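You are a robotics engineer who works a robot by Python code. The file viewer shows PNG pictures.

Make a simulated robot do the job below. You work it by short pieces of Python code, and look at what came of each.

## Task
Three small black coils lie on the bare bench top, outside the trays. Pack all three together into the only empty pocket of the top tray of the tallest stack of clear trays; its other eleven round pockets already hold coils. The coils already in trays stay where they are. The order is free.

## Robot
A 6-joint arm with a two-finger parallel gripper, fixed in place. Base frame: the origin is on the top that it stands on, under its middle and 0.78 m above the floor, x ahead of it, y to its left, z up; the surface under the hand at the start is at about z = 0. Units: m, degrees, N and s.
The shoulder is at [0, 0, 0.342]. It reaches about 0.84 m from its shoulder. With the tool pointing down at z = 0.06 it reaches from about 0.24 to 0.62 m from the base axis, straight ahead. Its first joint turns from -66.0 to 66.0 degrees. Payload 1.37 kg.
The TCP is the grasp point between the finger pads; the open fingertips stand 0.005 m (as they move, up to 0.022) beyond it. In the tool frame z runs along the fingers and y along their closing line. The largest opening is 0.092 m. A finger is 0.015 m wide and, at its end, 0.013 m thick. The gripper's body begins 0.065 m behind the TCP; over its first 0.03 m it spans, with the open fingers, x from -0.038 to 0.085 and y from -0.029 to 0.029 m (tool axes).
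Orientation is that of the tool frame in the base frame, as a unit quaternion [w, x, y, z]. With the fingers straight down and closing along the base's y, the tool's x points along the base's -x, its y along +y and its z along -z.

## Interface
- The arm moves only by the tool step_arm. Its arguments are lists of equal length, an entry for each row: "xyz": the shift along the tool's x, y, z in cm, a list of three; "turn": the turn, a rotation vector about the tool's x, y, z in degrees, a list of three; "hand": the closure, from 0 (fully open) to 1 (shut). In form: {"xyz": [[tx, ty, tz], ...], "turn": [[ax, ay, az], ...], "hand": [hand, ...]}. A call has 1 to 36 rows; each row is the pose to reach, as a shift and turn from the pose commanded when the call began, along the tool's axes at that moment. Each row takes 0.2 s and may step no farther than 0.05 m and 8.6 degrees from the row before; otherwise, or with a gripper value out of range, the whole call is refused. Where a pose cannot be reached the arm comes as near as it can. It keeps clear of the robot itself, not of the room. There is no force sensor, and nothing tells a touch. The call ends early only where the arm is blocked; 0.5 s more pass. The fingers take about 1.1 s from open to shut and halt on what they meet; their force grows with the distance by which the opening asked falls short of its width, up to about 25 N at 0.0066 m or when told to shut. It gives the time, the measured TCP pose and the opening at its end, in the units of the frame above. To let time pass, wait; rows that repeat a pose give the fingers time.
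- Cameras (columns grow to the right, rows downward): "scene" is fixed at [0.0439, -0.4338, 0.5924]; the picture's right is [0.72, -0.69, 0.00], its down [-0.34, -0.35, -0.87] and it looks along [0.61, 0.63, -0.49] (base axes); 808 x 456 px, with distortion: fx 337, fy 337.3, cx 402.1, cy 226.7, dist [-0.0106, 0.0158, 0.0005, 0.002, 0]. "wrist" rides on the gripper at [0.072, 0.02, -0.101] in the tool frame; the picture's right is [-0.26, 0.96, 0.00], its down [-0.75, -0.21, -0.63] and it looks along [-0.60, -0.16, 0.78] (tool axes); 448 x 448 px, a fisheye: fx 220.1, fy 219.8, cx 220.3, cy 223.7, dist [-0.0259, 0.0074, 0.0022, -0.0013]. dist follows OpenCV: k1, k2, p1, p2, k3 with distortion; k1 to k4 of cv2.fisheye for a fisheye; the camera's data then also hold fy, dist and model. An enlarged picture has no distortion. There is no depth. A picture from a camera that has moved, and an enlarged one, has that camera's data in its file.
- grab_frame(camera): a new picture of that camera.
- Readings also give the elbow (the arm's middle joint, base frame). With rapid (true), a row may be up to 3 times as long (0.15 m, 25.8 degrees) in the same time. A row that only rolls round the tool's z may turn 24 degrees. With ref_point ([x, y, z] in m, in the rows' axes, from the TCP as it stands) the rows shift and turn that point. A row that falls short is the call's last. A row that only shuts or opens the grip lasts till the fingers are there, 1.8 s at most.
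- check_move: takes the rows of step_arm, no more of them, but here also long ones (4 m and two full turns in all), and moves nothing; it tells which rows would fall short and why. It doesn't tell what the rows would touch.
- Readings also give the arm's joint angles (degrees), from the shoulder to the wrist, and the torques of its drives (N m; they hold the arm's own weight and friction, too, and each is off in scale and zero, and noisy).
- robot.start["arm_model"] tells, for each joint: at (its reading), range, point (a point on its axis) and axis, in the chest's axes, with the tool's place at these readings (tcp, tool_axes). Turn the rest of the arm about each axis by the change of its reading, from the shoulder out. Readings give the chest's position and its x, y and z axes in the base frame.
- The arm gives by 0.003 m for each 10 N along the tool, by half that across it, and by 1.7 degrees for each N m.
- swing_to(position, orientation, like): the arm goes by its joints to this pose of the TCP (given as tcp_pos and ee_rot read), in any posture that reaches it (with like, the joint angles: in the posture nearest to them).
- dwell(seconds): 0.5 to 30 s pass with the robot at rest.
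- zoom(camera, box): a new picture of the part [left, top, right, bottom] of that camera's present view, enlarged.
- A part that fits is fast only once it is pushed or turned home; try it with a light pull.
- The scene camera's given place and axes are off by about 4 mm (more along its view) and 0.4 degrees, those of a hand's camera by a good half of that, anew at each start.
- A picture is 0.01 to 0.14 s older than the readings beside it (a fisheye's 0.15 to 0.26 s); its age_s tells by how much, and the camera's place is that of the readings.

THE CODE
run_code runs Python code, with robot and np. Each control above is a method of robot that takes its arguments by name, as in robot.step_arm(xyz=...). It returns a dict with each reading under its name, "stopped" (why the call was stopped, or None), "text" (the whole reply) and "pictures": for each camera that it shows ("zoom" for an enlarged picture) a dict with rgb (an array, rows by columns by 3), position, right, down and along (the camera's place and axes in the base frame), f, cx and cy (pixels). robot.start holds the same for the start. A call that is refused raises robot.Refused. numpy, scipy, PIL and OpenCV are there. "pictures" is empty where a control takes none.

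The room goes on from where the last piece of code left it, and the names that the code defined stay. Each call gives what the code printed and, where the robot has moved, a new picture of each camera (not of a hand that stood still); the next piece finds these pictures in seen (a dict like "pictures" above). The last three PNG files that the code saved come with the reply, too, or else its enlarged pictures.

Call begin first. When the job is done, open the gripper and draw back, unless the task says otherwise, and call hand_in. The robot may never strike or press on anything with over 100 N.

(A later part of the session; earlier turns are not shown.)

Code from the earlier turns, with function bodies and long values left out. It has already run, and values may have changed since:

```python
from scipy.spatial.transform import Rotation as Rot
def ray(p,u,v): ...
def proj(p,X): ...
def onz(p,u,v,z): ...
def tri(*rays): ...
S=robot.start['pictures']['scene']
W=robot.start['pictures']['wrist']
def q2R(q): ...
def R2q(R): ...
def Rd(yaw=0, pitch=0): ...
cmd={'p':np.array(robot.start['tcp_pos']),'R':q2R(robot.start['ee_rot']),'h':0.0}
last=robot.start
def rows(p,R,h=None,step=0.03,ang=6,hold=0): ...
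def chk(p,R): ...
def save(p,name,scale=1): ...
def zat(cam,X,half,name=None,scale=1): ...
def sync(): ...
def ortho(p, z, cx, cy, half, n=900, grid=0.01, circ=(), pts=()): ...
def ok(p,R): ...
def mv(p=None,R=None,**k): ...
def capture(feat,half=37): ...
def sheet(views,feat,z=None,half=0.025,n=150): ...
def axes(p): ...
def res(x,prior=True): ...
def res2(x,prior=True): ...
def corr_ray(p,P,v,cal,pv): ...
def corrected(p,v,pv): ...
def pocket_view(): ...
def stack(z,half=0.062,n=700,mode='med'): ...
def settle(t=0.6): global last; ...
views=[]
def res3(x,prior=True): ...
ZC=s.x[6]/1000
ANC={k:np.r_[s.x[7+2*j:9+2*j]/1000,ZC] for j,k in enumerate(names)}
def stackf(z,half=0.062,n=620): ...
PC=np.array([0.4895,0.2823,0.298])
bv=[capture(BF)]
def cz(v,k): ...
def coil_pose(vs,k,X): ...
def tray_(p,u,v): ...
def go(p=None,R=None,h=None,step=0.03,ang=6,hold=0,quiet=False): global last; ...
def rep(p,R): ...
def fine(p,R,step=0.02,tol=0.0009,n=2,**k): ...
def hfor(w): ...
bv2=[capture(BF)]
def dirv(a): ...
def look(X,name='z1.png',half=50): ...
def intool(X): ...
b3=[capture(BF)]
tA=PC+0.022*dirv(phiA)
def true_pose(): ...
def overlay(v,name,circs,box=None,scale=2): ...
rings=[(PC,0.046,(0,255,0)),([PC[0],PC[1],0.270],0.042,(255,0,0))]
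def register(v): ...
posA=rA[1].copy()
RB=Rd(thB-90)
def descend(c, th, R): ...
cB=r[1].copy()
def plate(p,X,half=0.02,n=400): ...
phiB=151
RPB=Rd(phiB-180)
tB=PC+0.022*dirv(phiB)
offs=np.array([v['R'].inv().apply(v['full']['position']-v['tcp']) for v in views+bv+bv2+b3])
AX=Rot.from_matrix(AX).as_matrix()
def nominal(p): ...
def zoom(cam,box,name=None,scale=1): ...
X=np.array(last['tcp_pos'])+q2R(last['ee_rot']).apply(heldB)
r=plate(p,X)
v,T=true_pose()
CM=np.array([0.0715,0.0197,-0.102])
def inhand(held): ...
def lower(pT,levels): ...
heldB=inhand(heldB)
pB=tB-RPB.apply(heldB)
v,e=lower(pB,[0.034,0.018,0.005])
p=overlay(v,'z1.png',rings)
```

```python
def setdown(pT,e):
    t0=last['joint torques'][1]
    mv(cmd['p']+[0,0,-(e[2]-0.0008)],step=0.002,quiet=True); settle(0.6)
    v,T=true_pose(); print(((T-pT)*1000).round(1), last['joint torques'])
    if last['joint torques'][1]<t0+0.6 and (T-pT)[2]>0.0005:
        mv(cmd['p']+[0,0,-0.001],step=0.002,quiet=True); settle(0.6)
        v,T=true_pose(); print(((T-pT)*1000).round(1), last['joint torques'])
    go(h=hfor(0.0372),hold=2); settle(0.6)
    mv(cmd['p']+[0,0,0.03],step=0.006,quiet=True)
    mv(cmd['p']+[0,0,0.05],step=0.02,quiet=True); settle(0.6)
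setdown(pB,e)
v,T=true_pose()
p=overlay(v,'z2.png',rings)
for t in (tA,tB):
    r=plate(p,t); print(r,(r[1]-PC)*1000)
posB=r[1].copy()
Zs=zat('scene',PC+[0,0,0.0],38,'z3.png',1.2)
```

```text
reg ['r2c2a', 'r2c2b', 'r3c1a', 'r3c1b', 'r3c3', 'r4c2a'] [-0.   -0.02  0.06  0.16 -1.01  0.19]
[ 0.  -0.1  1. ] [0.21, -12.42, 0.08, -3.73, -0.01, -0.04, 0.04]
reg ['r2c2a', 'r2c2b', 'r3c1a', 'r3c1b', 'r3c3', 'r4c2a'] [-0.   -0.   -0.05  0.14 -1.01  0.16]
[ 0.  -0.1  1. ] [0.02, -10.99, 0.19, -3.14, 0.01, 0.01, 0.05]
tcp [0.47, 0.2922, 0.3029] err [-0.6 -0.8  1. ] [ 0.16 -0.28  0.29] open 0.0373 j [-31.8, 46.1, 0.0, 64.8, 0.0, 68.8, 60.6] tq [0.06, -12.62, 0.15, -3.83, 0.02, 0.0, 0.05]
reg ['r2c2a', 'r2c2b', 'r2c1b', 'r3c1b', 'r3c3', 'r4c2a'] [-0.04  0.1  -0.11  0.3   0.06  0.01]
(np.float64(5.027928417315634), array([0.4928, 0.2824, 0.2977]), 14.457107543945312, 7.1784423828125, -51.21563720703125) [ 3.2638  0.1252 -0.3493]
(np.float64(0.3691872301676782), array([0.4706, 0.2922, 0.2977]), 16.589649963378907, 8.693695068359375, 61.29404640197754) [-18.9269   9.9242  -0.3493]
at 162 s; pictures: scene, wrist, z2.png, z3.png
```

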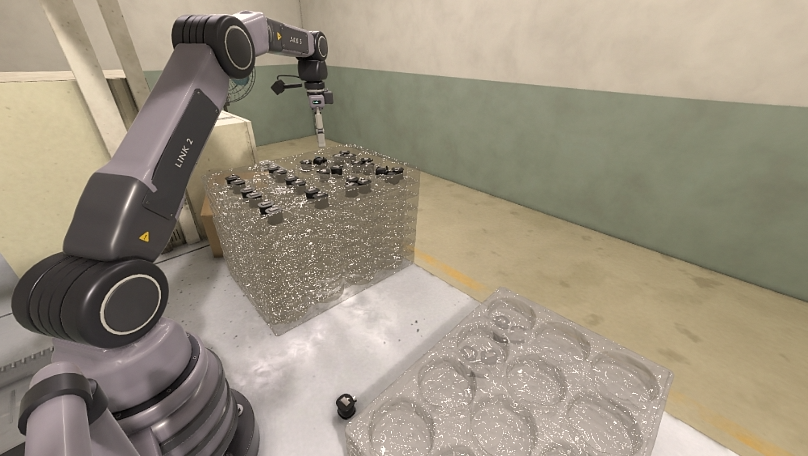

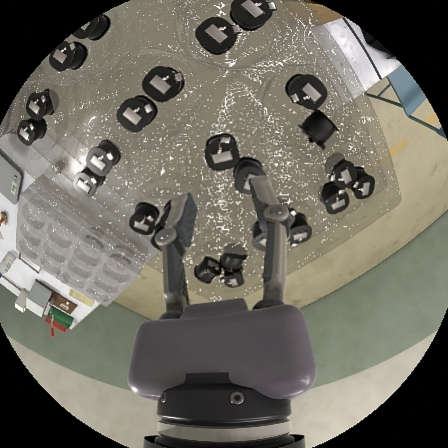

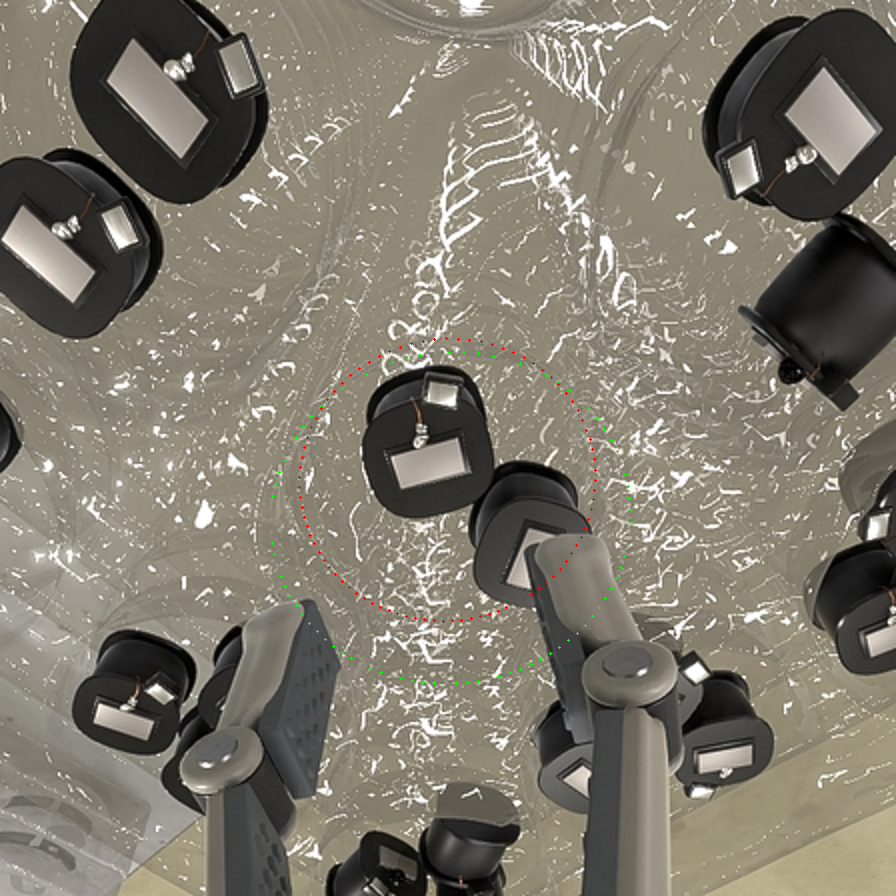

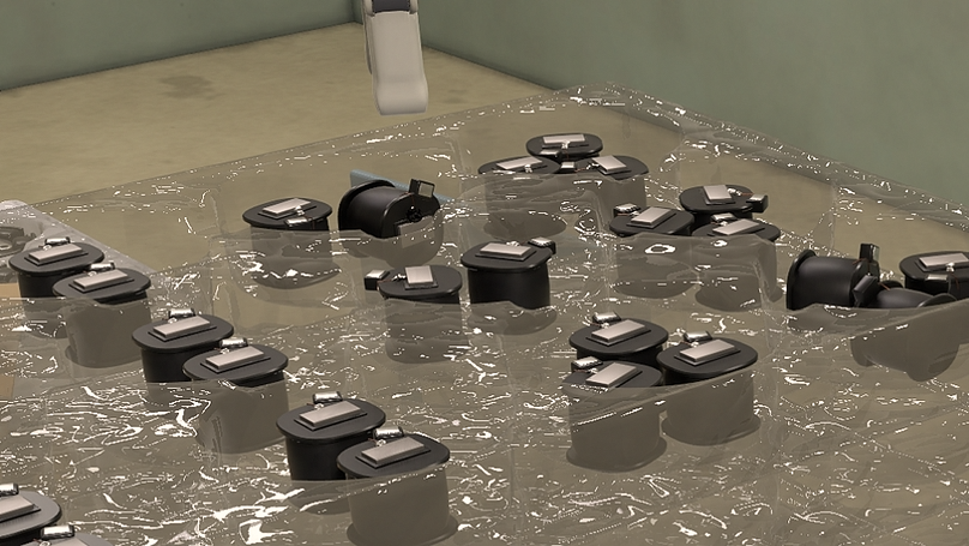

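```python
ANC['B']=posB
cC=np.array([0.2285,-0.1038,0.030]); thC=-86.6; RC=Rd(thC+90)
mv([0.44,0.10,0.39],Rd(-10),h=hfor(0.05),quiet=True)
mv([0.38,-0.07,0.37],RC,quiet=True)
mv([0.31,-0.10,0.20],RC)
def swing(p,R,like):
    global last
    last=robot.swing_to(position=[float(x) for x in p],orientation=R2q(R),like=like)
    cmd['p']=np.array(p,float);cmd['R']=R
    if last['stopped']: print(last['text']); sync()
    settle(0.6); rep(np.array(p),R)
swing([0.25,-0.10,0.115],RC,[22,37,0,146,0,-5,-25])
p=look(cC); r=plate(p,cC); print(r)
```

```text
tcp [0.309, -0.0976, 0.1978] err [-1.   2.4 -2.2] [0.11 0.12 0.04] open 0.0499 j [17.8, 28.3, 0.0, 130.8, 0.5, 21.1, -21.8] tq [0.1, -8.19, 0.11, -2.06, -0.08, 0.14, 0.11]
tcp [0.2492, -0.1013, 0.1155] err [-0.8 -1.3  0.5] [0.11 0.12 0.04] open 0.0499 j [21.9, 41.1, 0.0, 142.8, -1.8, -3.8, -23.6] tq [0.29, -7.87, 0.11, -0.01, -0.06, -0.09, 0.06]
(np.float64(0.2575095149044575), array([ 0.2267, -0.1045,  0.03  ]), 16.448037719726564, 8.520565795898438, -86.633544921875)
at 169 s; pictures: scene, wrist, z1.png
```

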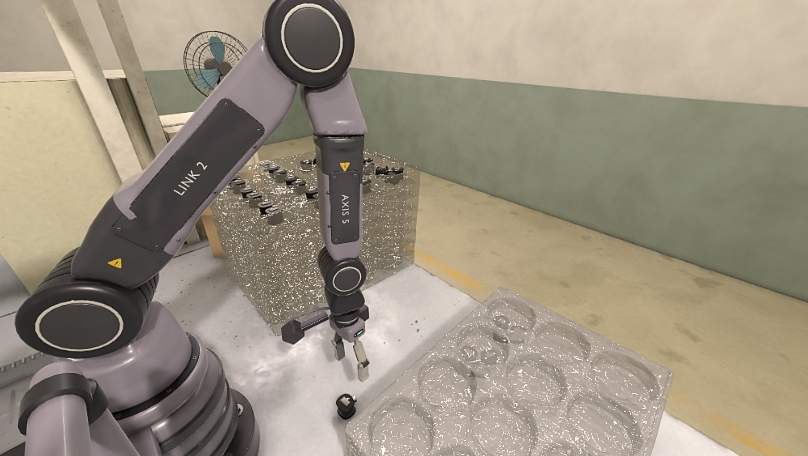

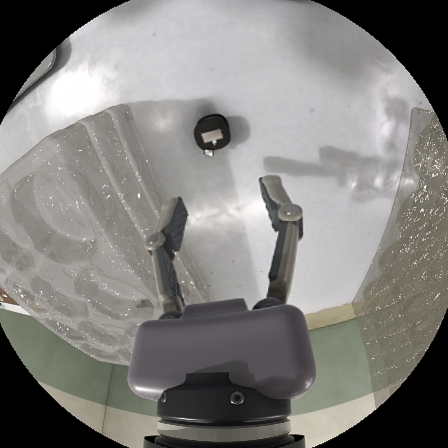

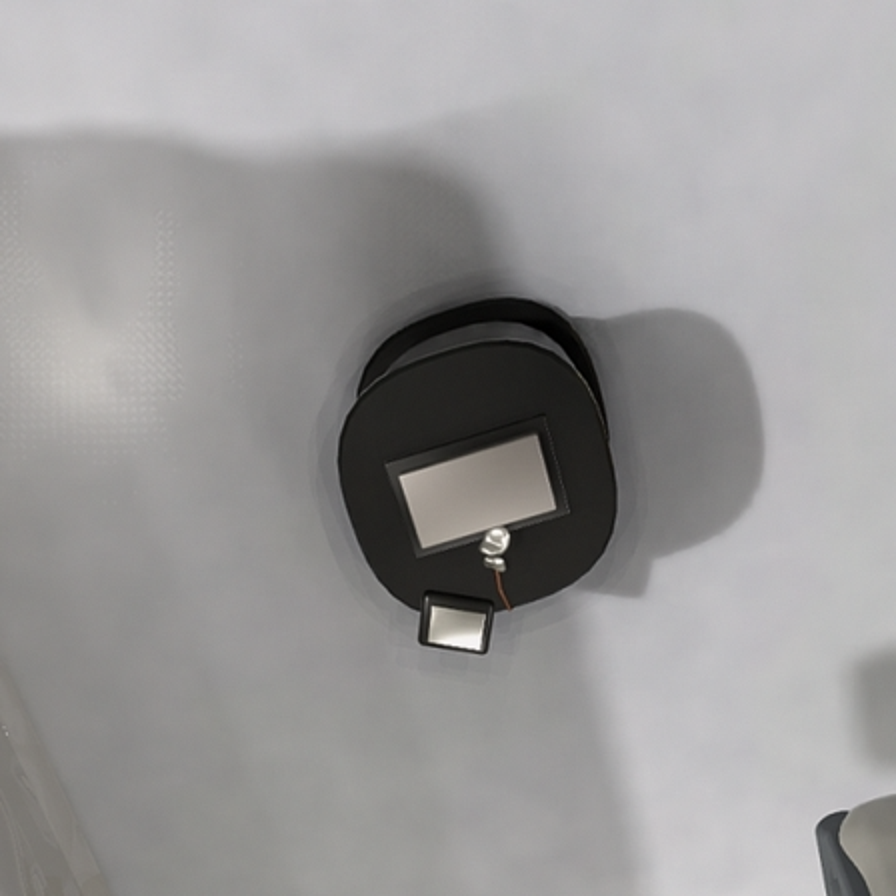

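```python
cC=r[1].copy()
mv([0.232,-0.103,0.08],RC,step=0.01); settle(0.6)
print(descend(cC,thC,RC)); print(last['joint angles'])
Zs=zat('scene',cC+[0,0,0.03],60,'z3.png',1.2)
```

```text
tcp [0.2316, -0.103, 0.0816] err [-0.4  0.   1.6] [0.11 0.12 0.04] open 0.0499 j [24.1, 48.5, 0.0, 144.6, -0.6, -12.9, -27.0] tq [0.01, -8.73, 0.12, 0.47, 0.07, 0.06, -0.01]
(np.float64(0.24182426199911344), array([ 0.2262, -0.1023,  0.03  ]), 16.40106964111328, 8.685015869140626, -85.91438293457031) [-0.0031 -0.0006  0.005 ] [0.2231, -0.1019, 0.035]
True
[24.6, 58.8, 0.0, 142.8, -0.3, -21.5, -27.7]
at 174 s; pictures: scene, wrist, z1.png, z3.png
```

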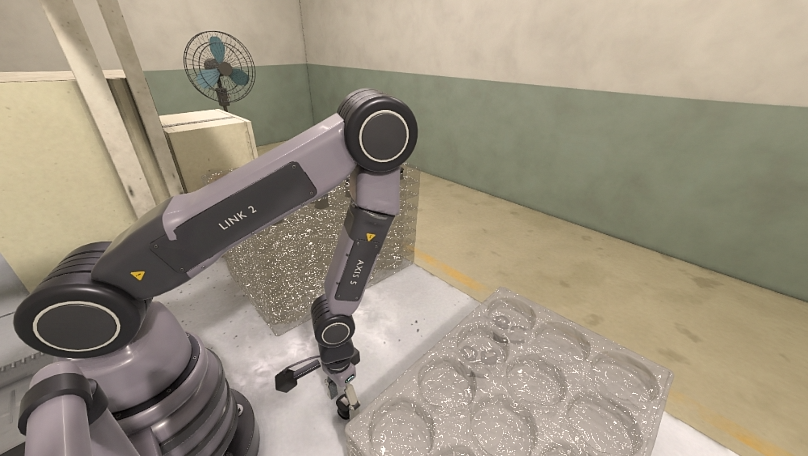

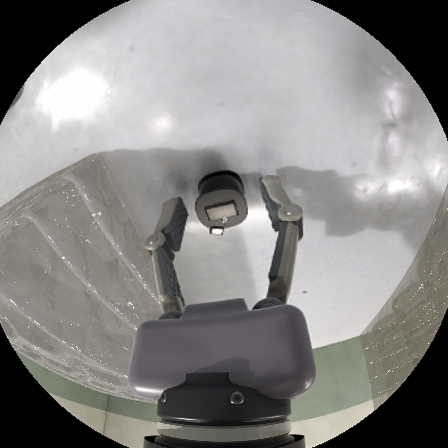

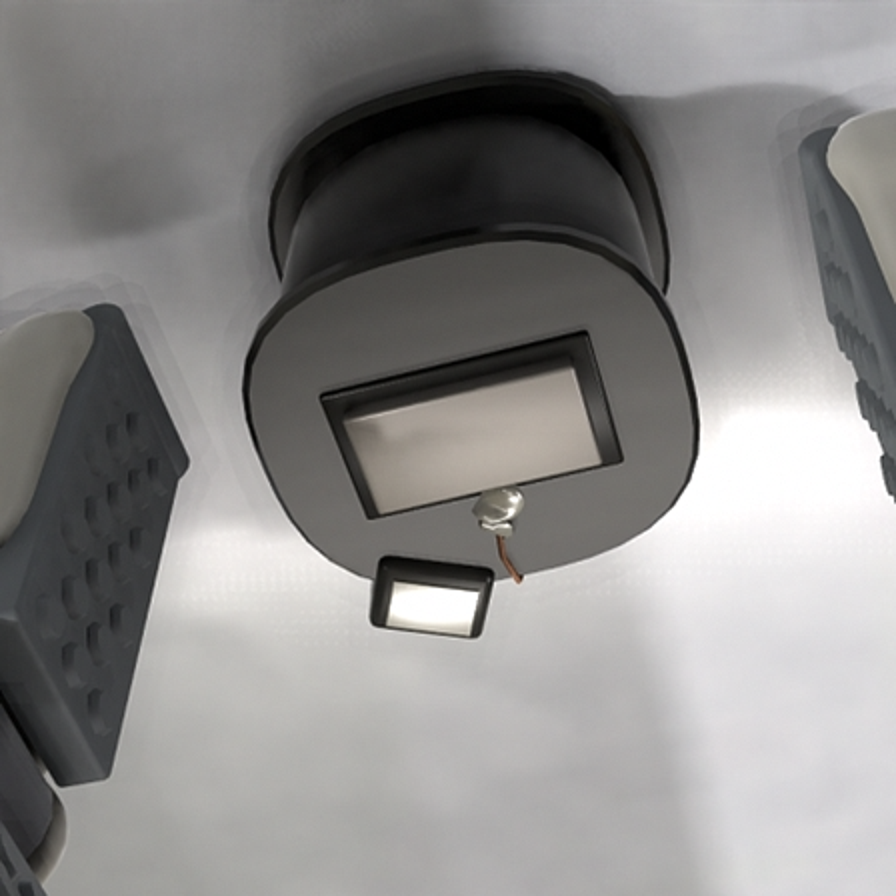

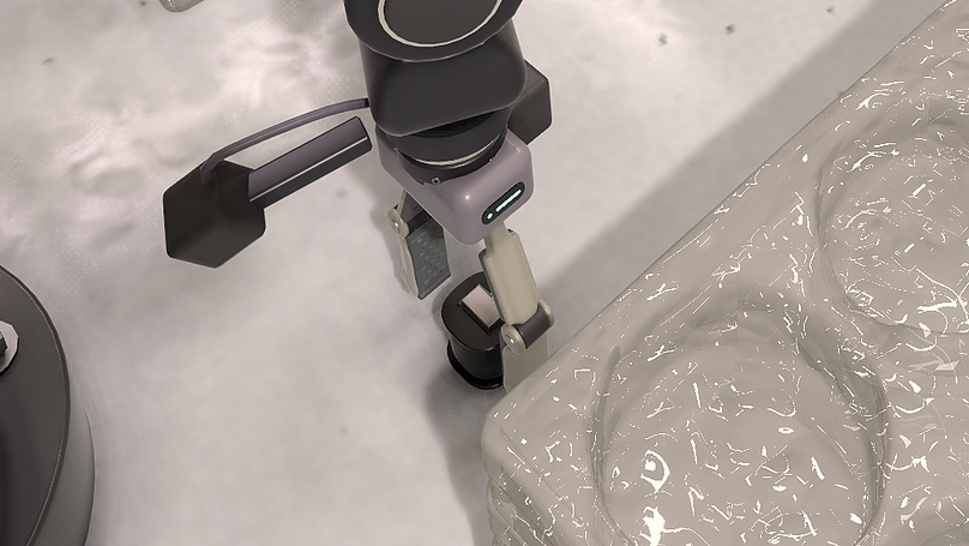

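```python
go(h=hfor(0.026),hold=2); settle(0.5)
p=look(cC); r=plate(p,cC); heldC=intool(r[1]); print(r,heldC)
mv([0.232,-0.100,0.075],RC,step=0.012,quiet=True); settle(0.5)
heldC=inhand(heldC)
assert last['opening']>0.029
mv([0.25,-0.095,0.11],RC,step=0.015)
swing([0.33,-0.08,0.21],RC,[14,28,0,128,0,24,-17])
heldC=inhand(heldC)
```

```text
tcp [0.2231, -0.1019, 0.0351] err [-2.   0.2  0.8] [0.11 0.12 0.04] open 0.0321 j [24.5, 58.8, 0.0, 142.8, -0.3, -21.5, -27.7] tq [0.04, -9.21, 0.13, 1.09, 0.0, 0.01, 0.05]
(np.float64(0.27619333298961013), array([ 0.2261, -0.101 ,  0.03  ]), 16.386309814453124, 8.543010711669922, -85.33314514160156) [-0.0031  0.0007  0.0051]
inhand [-0.0031  0.0007  0.0051] [  0.05  16.41   8.63 -84.81]
tcp [0.2503, -0.0954, 0.1106] err [ 0.3 -0.4  0.6] [0.11 0.12 0.04] open 0.0321 j [20.9, 42.0, 0.0, 142.9, -1.5, -4.7, -22.9] tq [0.31, -8.0, 0.07, -0.13, -0.08, -0.08, 0.07]
tcp [0.3306, -0.0804, 0.2097] err [ 0.6 -0.4 -0.3] [0.11 0.12 0.04] open 0.0321 j [13.7, 27.5, 0.0, 127.4, 0.4, 25.3, -17.5] tq [0.12, -7.98, 0.22, -2.09, 0.0, -0.02, 0.04]
inhand [-0.0031  0.0007  0.0051] [  0.08  16.42   8.64 -86.05]
at 181 s; pictures: scene, wrist, z1.png, z2.png
```

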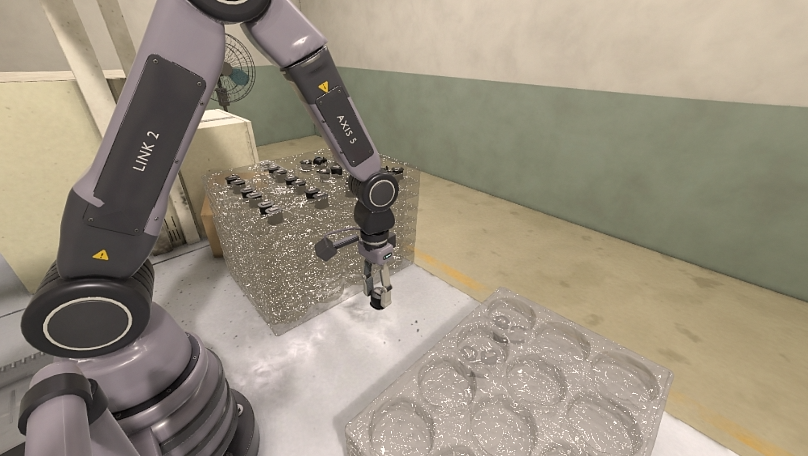

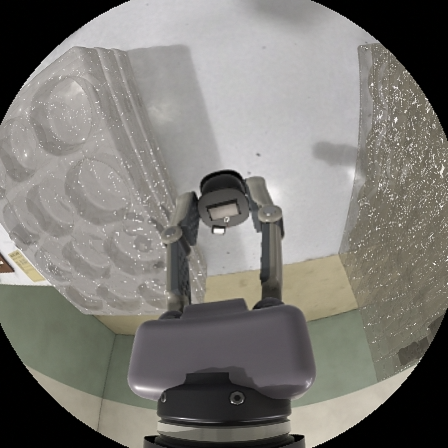

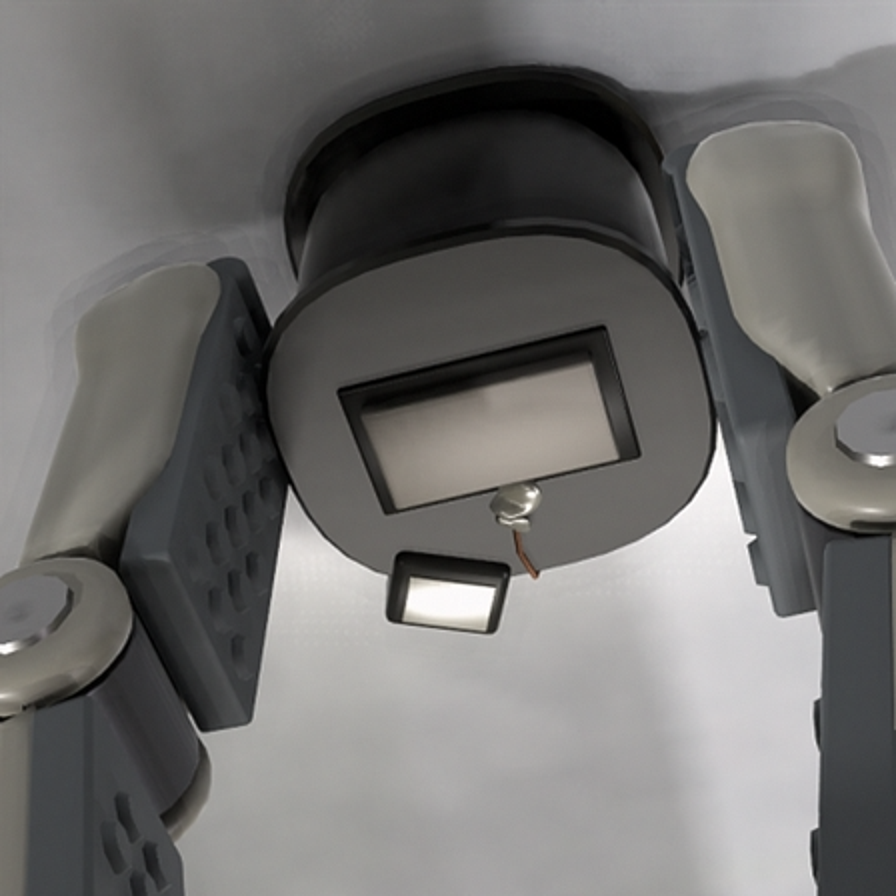

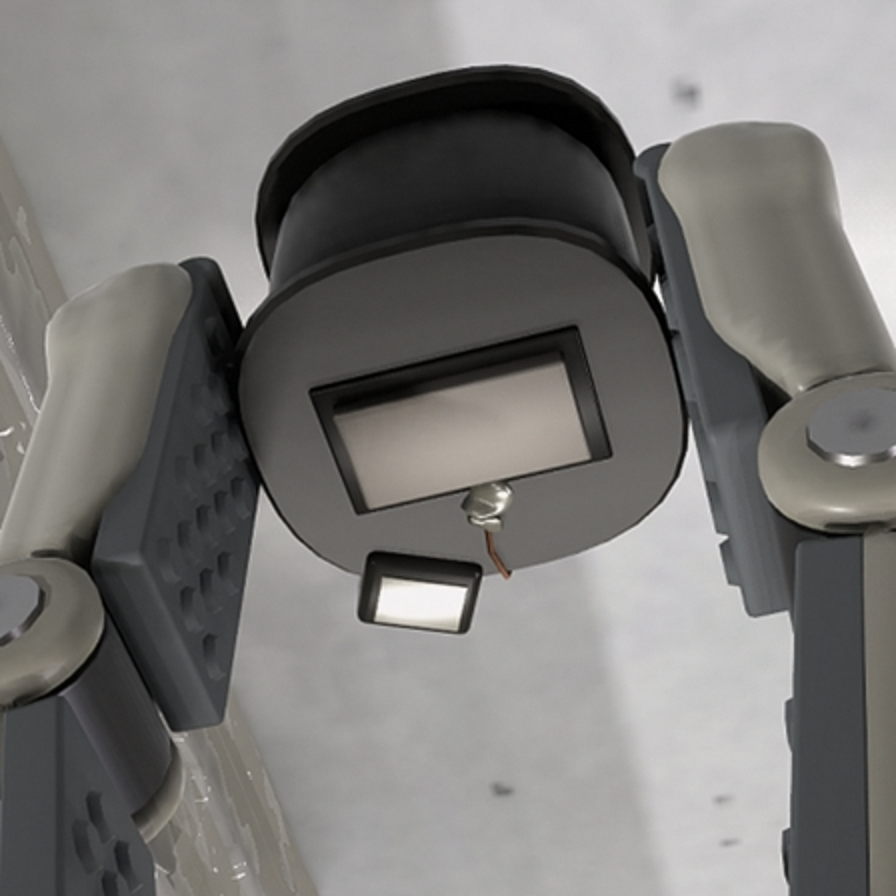

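```python
mv([0.40,-0.06,0.39],RC,quiet=True)
mv([0.46,0.10,0.39],Rd(-50),quiet=True)
phiC=-87.5; RPC=Rd(phiC)
tC=PC+0.0225*dirv(phiC); tC[2]=ZC
pC=tC-RPC.apply(heldC); print(pC)
mv(pC+[0,0,0.08],RPC,quiet=True)
fine(pC+[0,0,0.060],RPC,n=1)
mv(cmd['p']+[0,0,-0.012],step=0.004,quiet=True); settle(0.6)
heldC=inhand(heldC); pC=tC-RPC.apply(heldC)
v,T=true_pose(); print((T-pC)*1000)
p=overlay(v,'z1.png',rings+[([tC[0],tC[1],0.295],0.016,(0,255,255))])
for t in (posA,posB):
    r=plate(p,t); print(r,(r[1]-PC)*1000)
Zs=zat('scene',PC+[0,0,0.02],38,'z3.png',1.2)
```

```text
[0.4897 0.2629 0.3027]
tcp [0.491, 0.2632, 0.3627] err [ 1.3  0.3 -0. ] [0.08 0.08 0.09] open 0.0321 j [-28.2, 44.9, 0.0, 54.9, 0.1, 80.2, 115.6] tq [0.19, -12.84, 0.06, -3.95, 0.03, -0.01, 0.04]
inhand [-0.0033  0.0002  0.0051] [ 0.84 17.2   8.58  4.54]
reg ['r2c2a', 'r2c2b', 'r2c1b', 'r3c1a', 'r4c2a', 'r4c2b', 'A', 'B'] [ 0.01 -0.08  0.03 -0.68 -0.83 -1.07]
[-0.1803  0.9036 48.5796]
(np.float64(0.4707898328476067), array([0.509 , 0.2945, 0.2977]), 16.66792449951172, 8.718868255615234, -58.10921096801758) [19.4806 12.1933 -0.3493]
(np.float64(0.42534384577130785), array([0.4707, 0.2925, 0.2977]), 16.751637268066407, 8.561662292480468, 61.89864921569824) [-18.8359  10.1666  -0.3493]
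at 191 s; pictures: scene, wrist, z2.png, z1.png, z3.png
```

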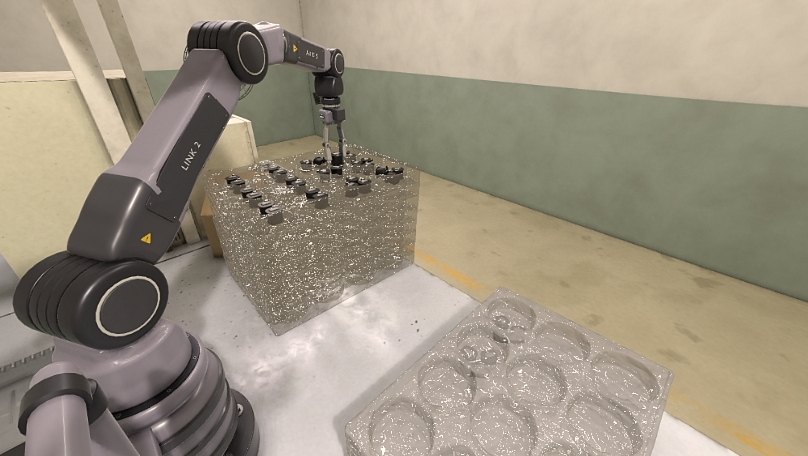

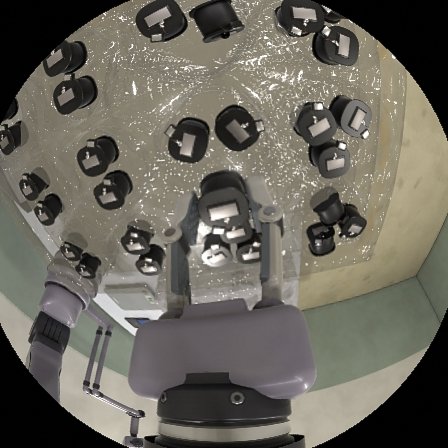

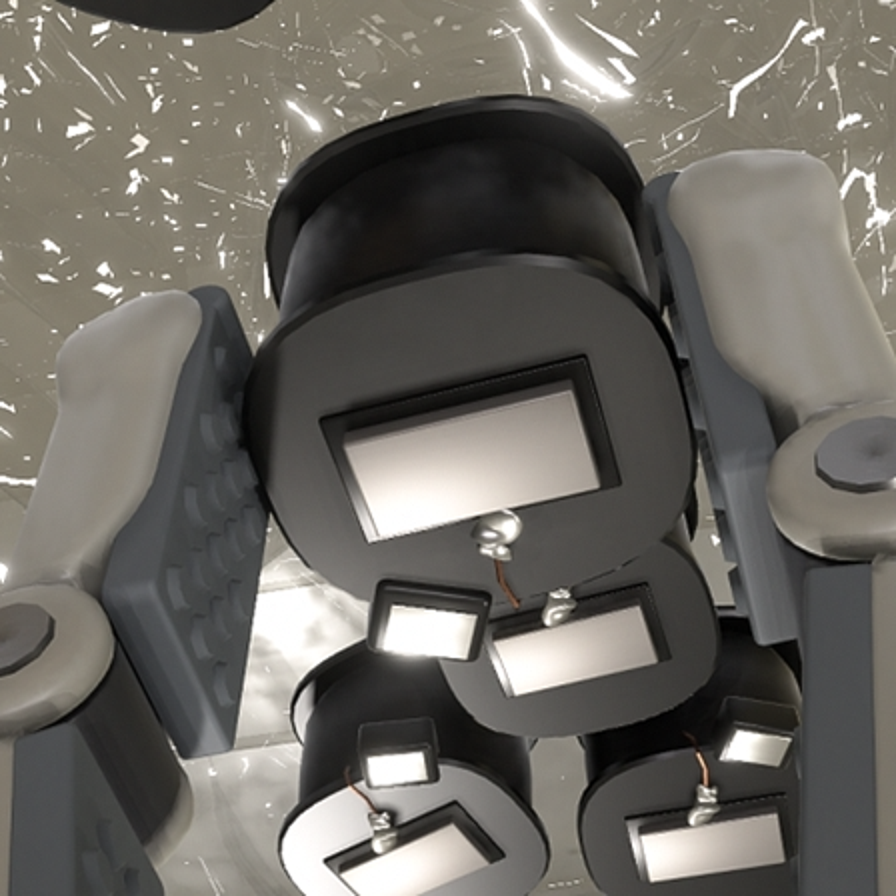

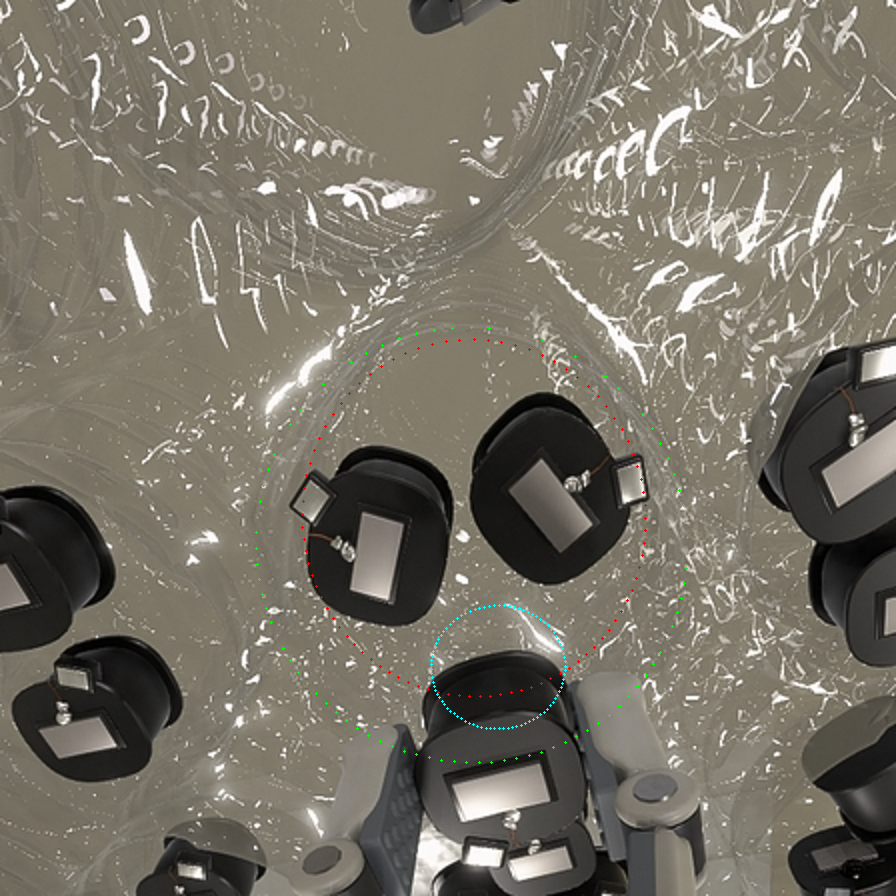

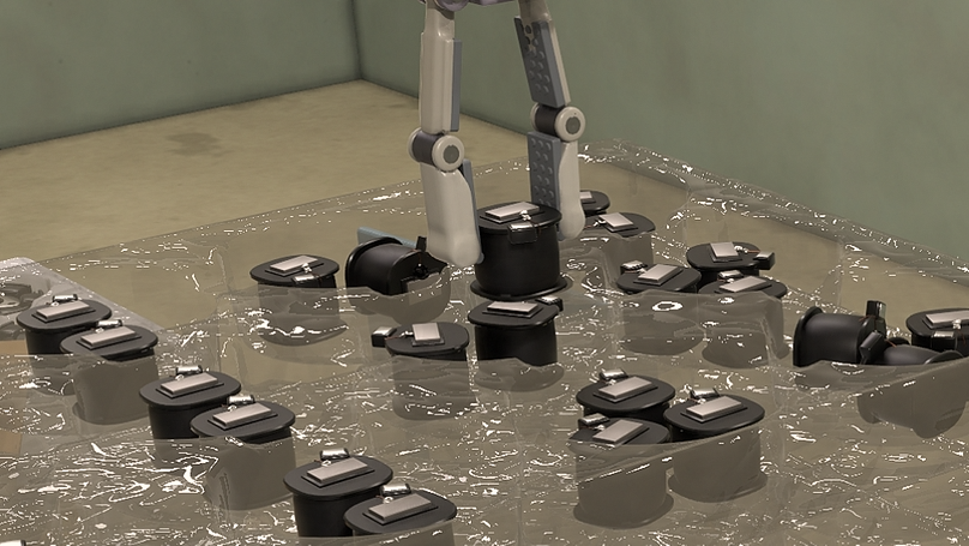

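```python
heldC=np.array([-0.0031,0.0007,0.0051]); pC=tC-RPC.apply(heldC)
v,e=lower(pC,[0.035,0.019,0.005])
inhand(heldC)
p=overlay(v,'z1.png',rings)
Zs=zat('scene',PC+[0,0,0.0],38,'z3.png',1.2)
```

```text
reg ['r2c2a', 'r2c2b', 'r2c1b', 'r3c1a', 'r4c2a', 'r4c2b', 'A', 'B'] [ 0.02 -0.09  0.04 -0.71 -0.86 -1.07]
[ 0.2  1.1 48.6] [0.18, -12.87, 0.15, -4.06, 0.0, -0.02, 0.04]
reg ['r2c2a', 'r2c2b', 'r2c1b', 'r3c1a', 'r4c2a', 'r4c2b', 'A', 'B'] [ 0.03 -0.04  0.   -1.47 -0.46 -1.67]
[ 0.1  1.  35.1] [0.1, -12.77, 0.13, -3.99, 0.01, -0.03, 0.05]
reg ['r2c2a', 'r2c2b', 'r2c1b', 'r3c1a', 'r4c2a', 'r4c2b', 'A', 'B'] [ 0.05 -0.04  0.01 -0.65 -0.14 -0.31]
[-0.5 -0.6 18.6] [0.04, -12.83, 0.2, -4.02, -0.01, -0.03, 0.04]
reg ['r2c2a', 'r2c2b', 'r2c1b', 'r3c1a', 'r4c2a', 'r4c2b', 'A', 'B'] [-0.01  0.03  0.03 -1.18  0.26  1.18]
[ 0.9 -0.6  4.5] [0.03, -12.91, 0.06, -3.87, 0.01, -0.01, 0.05]
inhand [-0.0032  0.0002  0.0051] [ 0.86 17.22  8.58  4.48]
at 197 s; pictures: scene, wrist, z2.png, z1.png, z3.png
```

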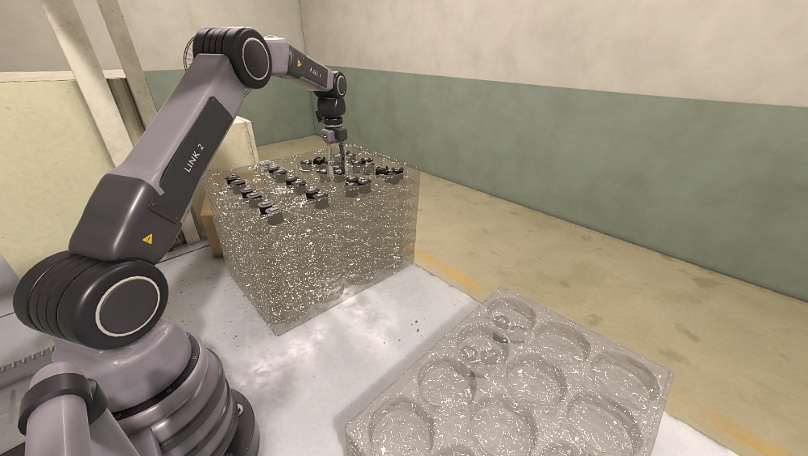

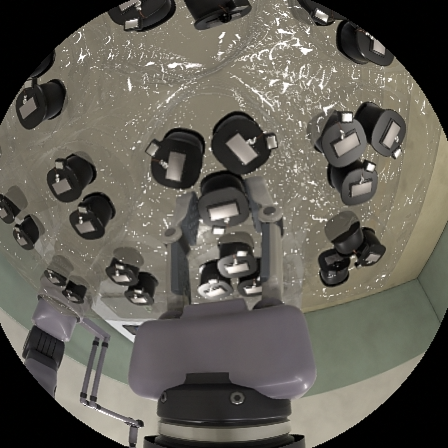

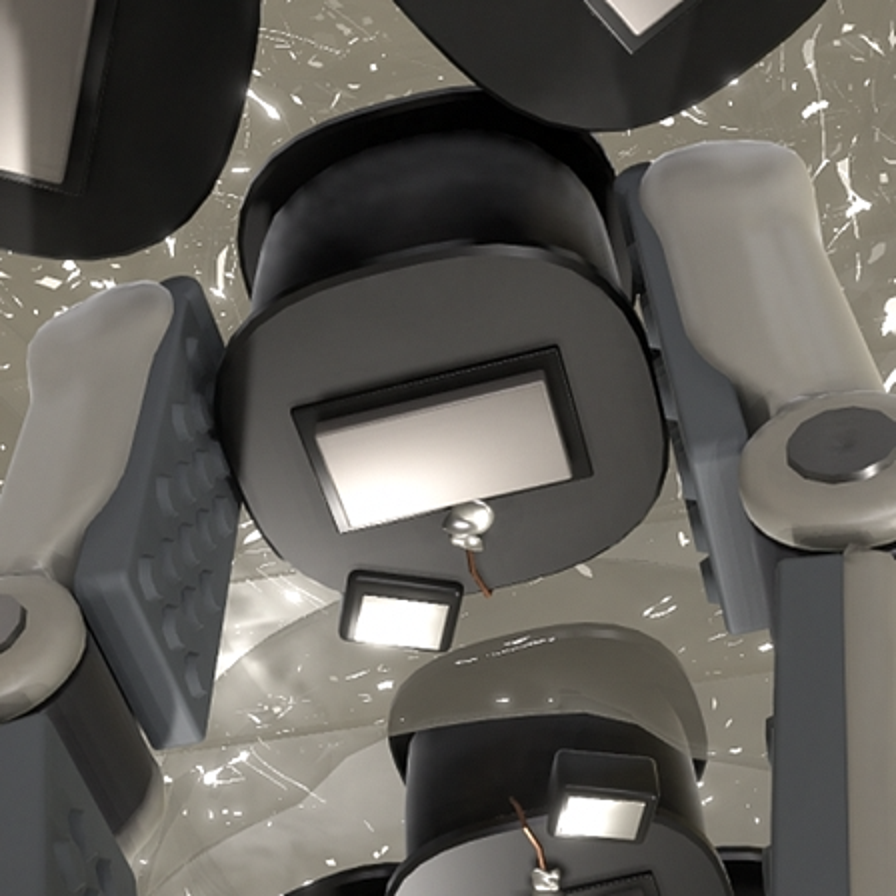

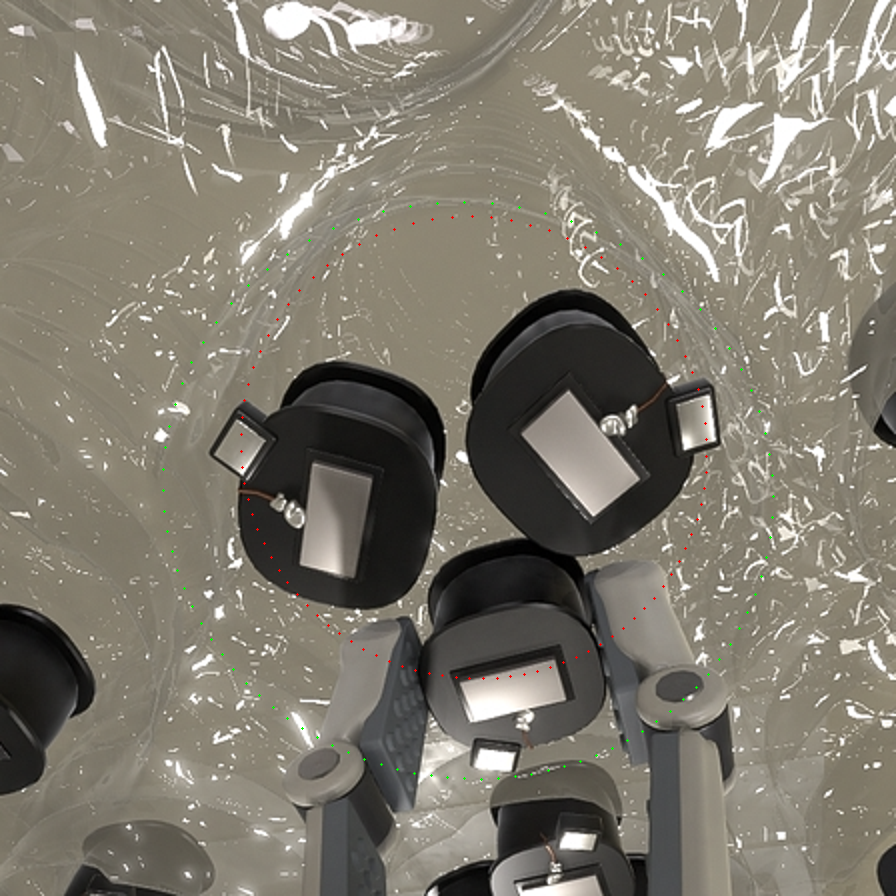

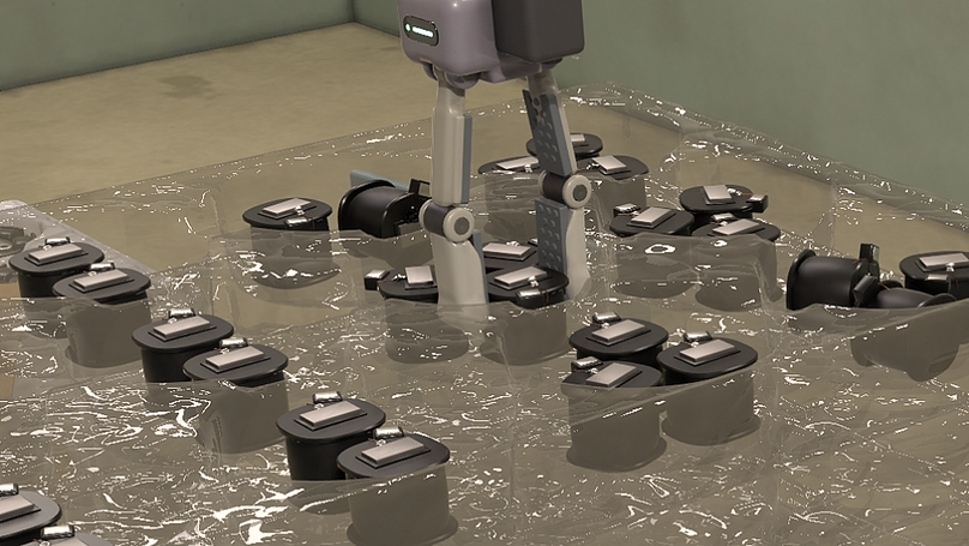

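```python
setdown(pC,e)
v,T=true_pose()
p=overlay(v,'z2.png',rings)
for t in (posA,posB,tC):
    r=plate(p,t); print(np.round([r[0],r[2],r[3],r[4]],2),(r[1]-PC)*1000)
Zs=zat('scene',PC+[0,0,0.0],38,'z3.png',1.2)
```

```text
reg ['r2c2a', 'r2c2b', 'r2c1b', 'r3c1a', 'r4c2a', 'r4c2b', 'A', 'B'] [ 0.   -0.02  0.04 -2.06 -0.81  1.58]
[ 0.7 -0.1  1. ] [0.44, -11.94, -0.01, -3.4, -0.11, 0.0, 0.05]
tcp [0.4898, 0.2639, 0.3027] err [ 0.  2. -1.] [0.16 0.   0.09] open 0.0371 j [-28.1, 46.7, 0.0, 63.7, 0.1, 69.7, 115.5] tq [0.18, -12.42, 0.03, -3.76, 0.0, -0.02, 0.04]
reg ['r2c2a', 'r2c2b', 'r2c1b', 'r3c1a', 'r4c2a', 'r4c2b', 'A', 'B'] [ 0.02 -0.05  0.03 -0.62  0.11 -0.67]
[  0.47  16.49   8.84 -61.45] [19.3122 12.0997 -0.3493]
[ 0.48 16.77  8.54 62.13] [-18.8412  10.1975  -0.3493]
[ 0.65 16.54  8.91  3.37] [  1.0798 -23.549   -0.3493]
at 203 s; pictures: scene, wrist, z2.png, z3.png
```

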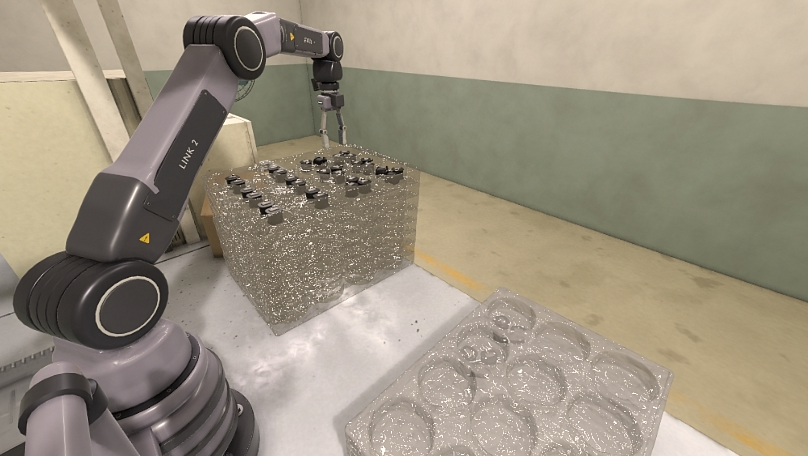

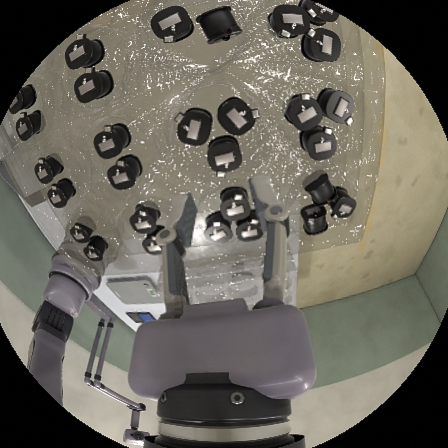

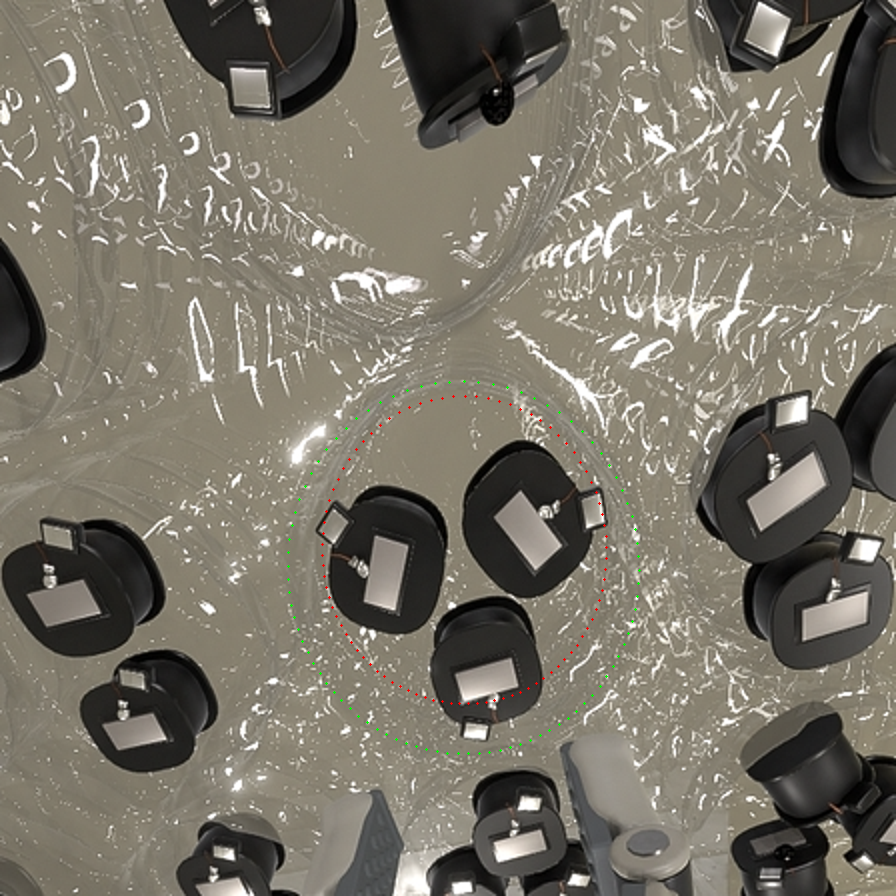

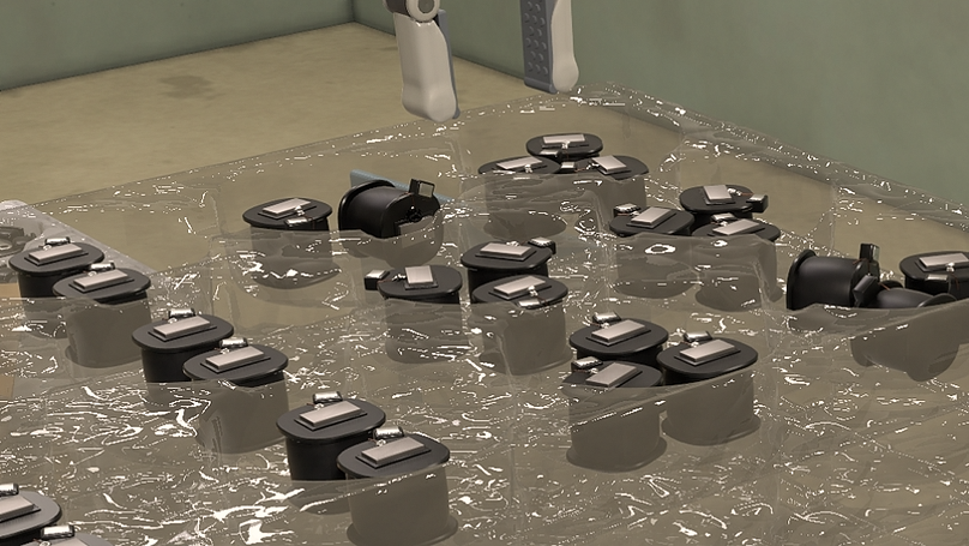

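```python
mv([0.45,0.22,0.44],Rd(-45),quiet=True)
mv([0.3231,0.12,0.495],Rd(0),h=0.0); settle(2.0); print(last['opening'])
zoom('scene',[190,120,440,260],'z1.png')
s2=robot.grab_frame(camera='scene')['pictures']['scene']; w2=robot.grab_frame(camera='wrist')['pictures']['wrist']
save(np.hstack([W['rgb'],w2['rgb']]),'z2.png',1.5)
save(np.clip(np.abs(s2['rgb'].astype(int)-S['rgb'].astype(int))*2,0,255).astype(np.uint8),'z3.png')
```

```text
tcp [0.3224, 0.1226, 0.4955] err [-0.7  2.6  0.5] [ 0.11 -0.23  0.  ] open 0.0916 j [-20.7, 4.8, 0.0, 92.8, 0.0, 82.1, 20.7] tq [0.43, -5.85, 0.06, -3.6, -0.02, 0.02, 0.1]
0.0916
at 209 s; pictures: scene, wrist, z1.png, z2.png, z3.png
```

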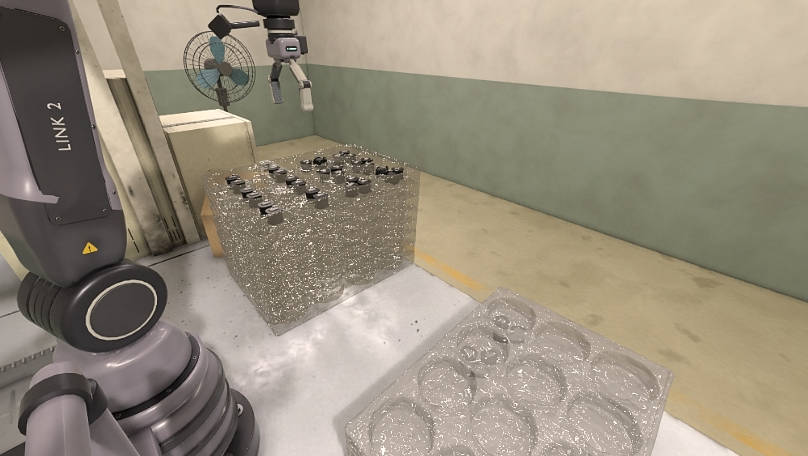

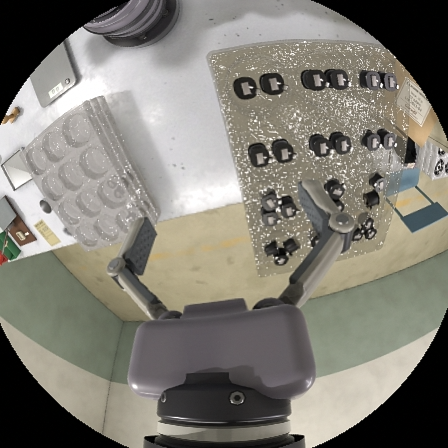

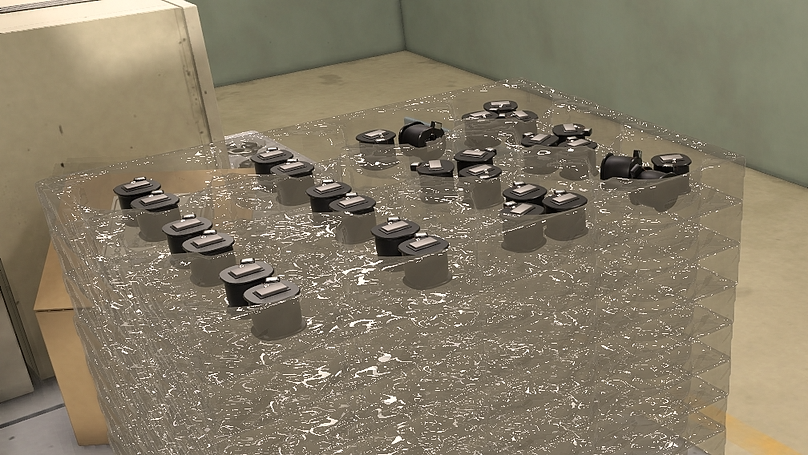

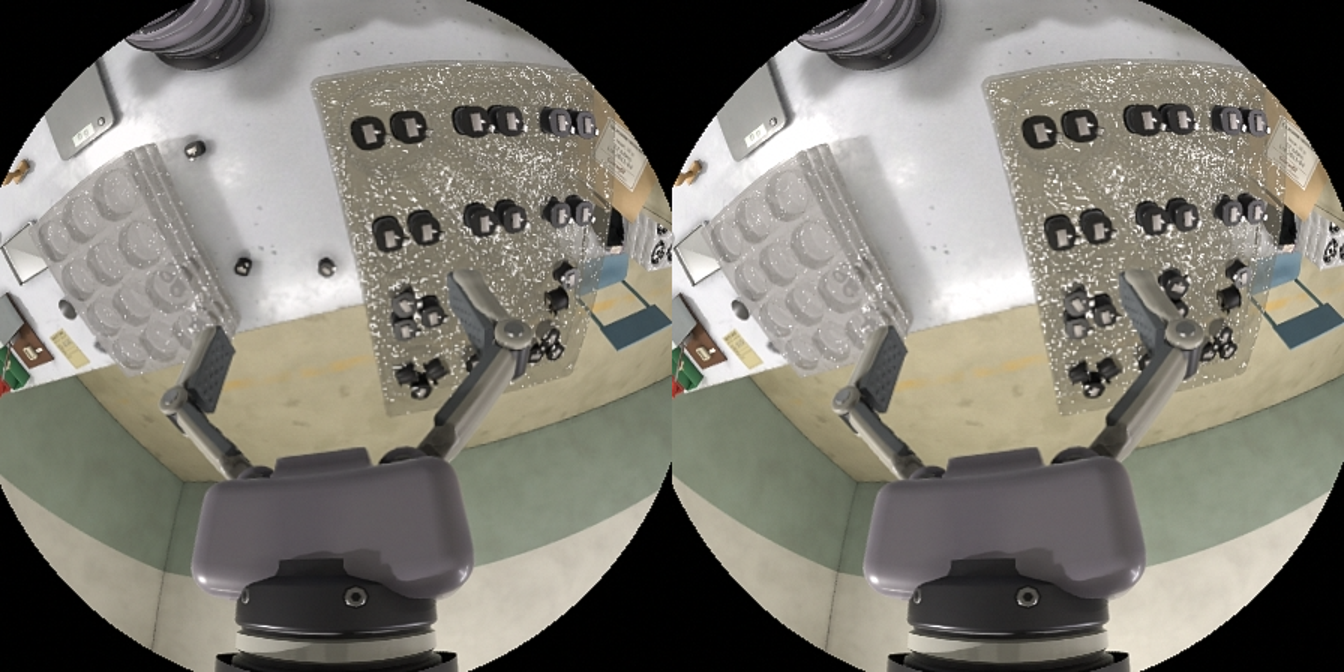

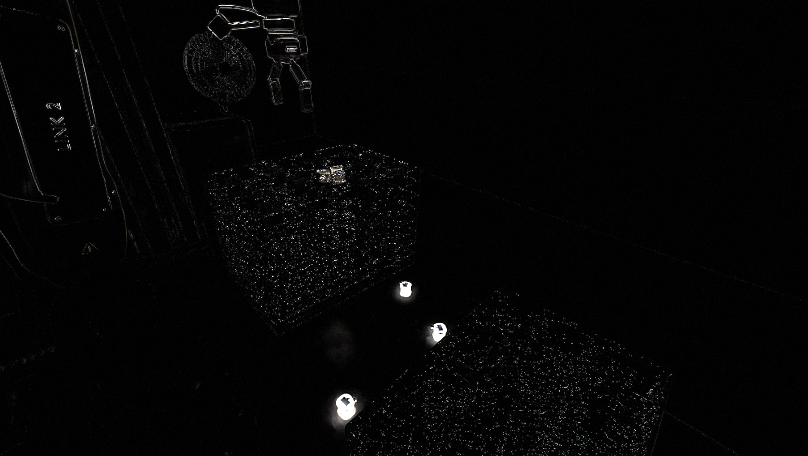

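Request:
hand_in()

```text
Handed in.
```

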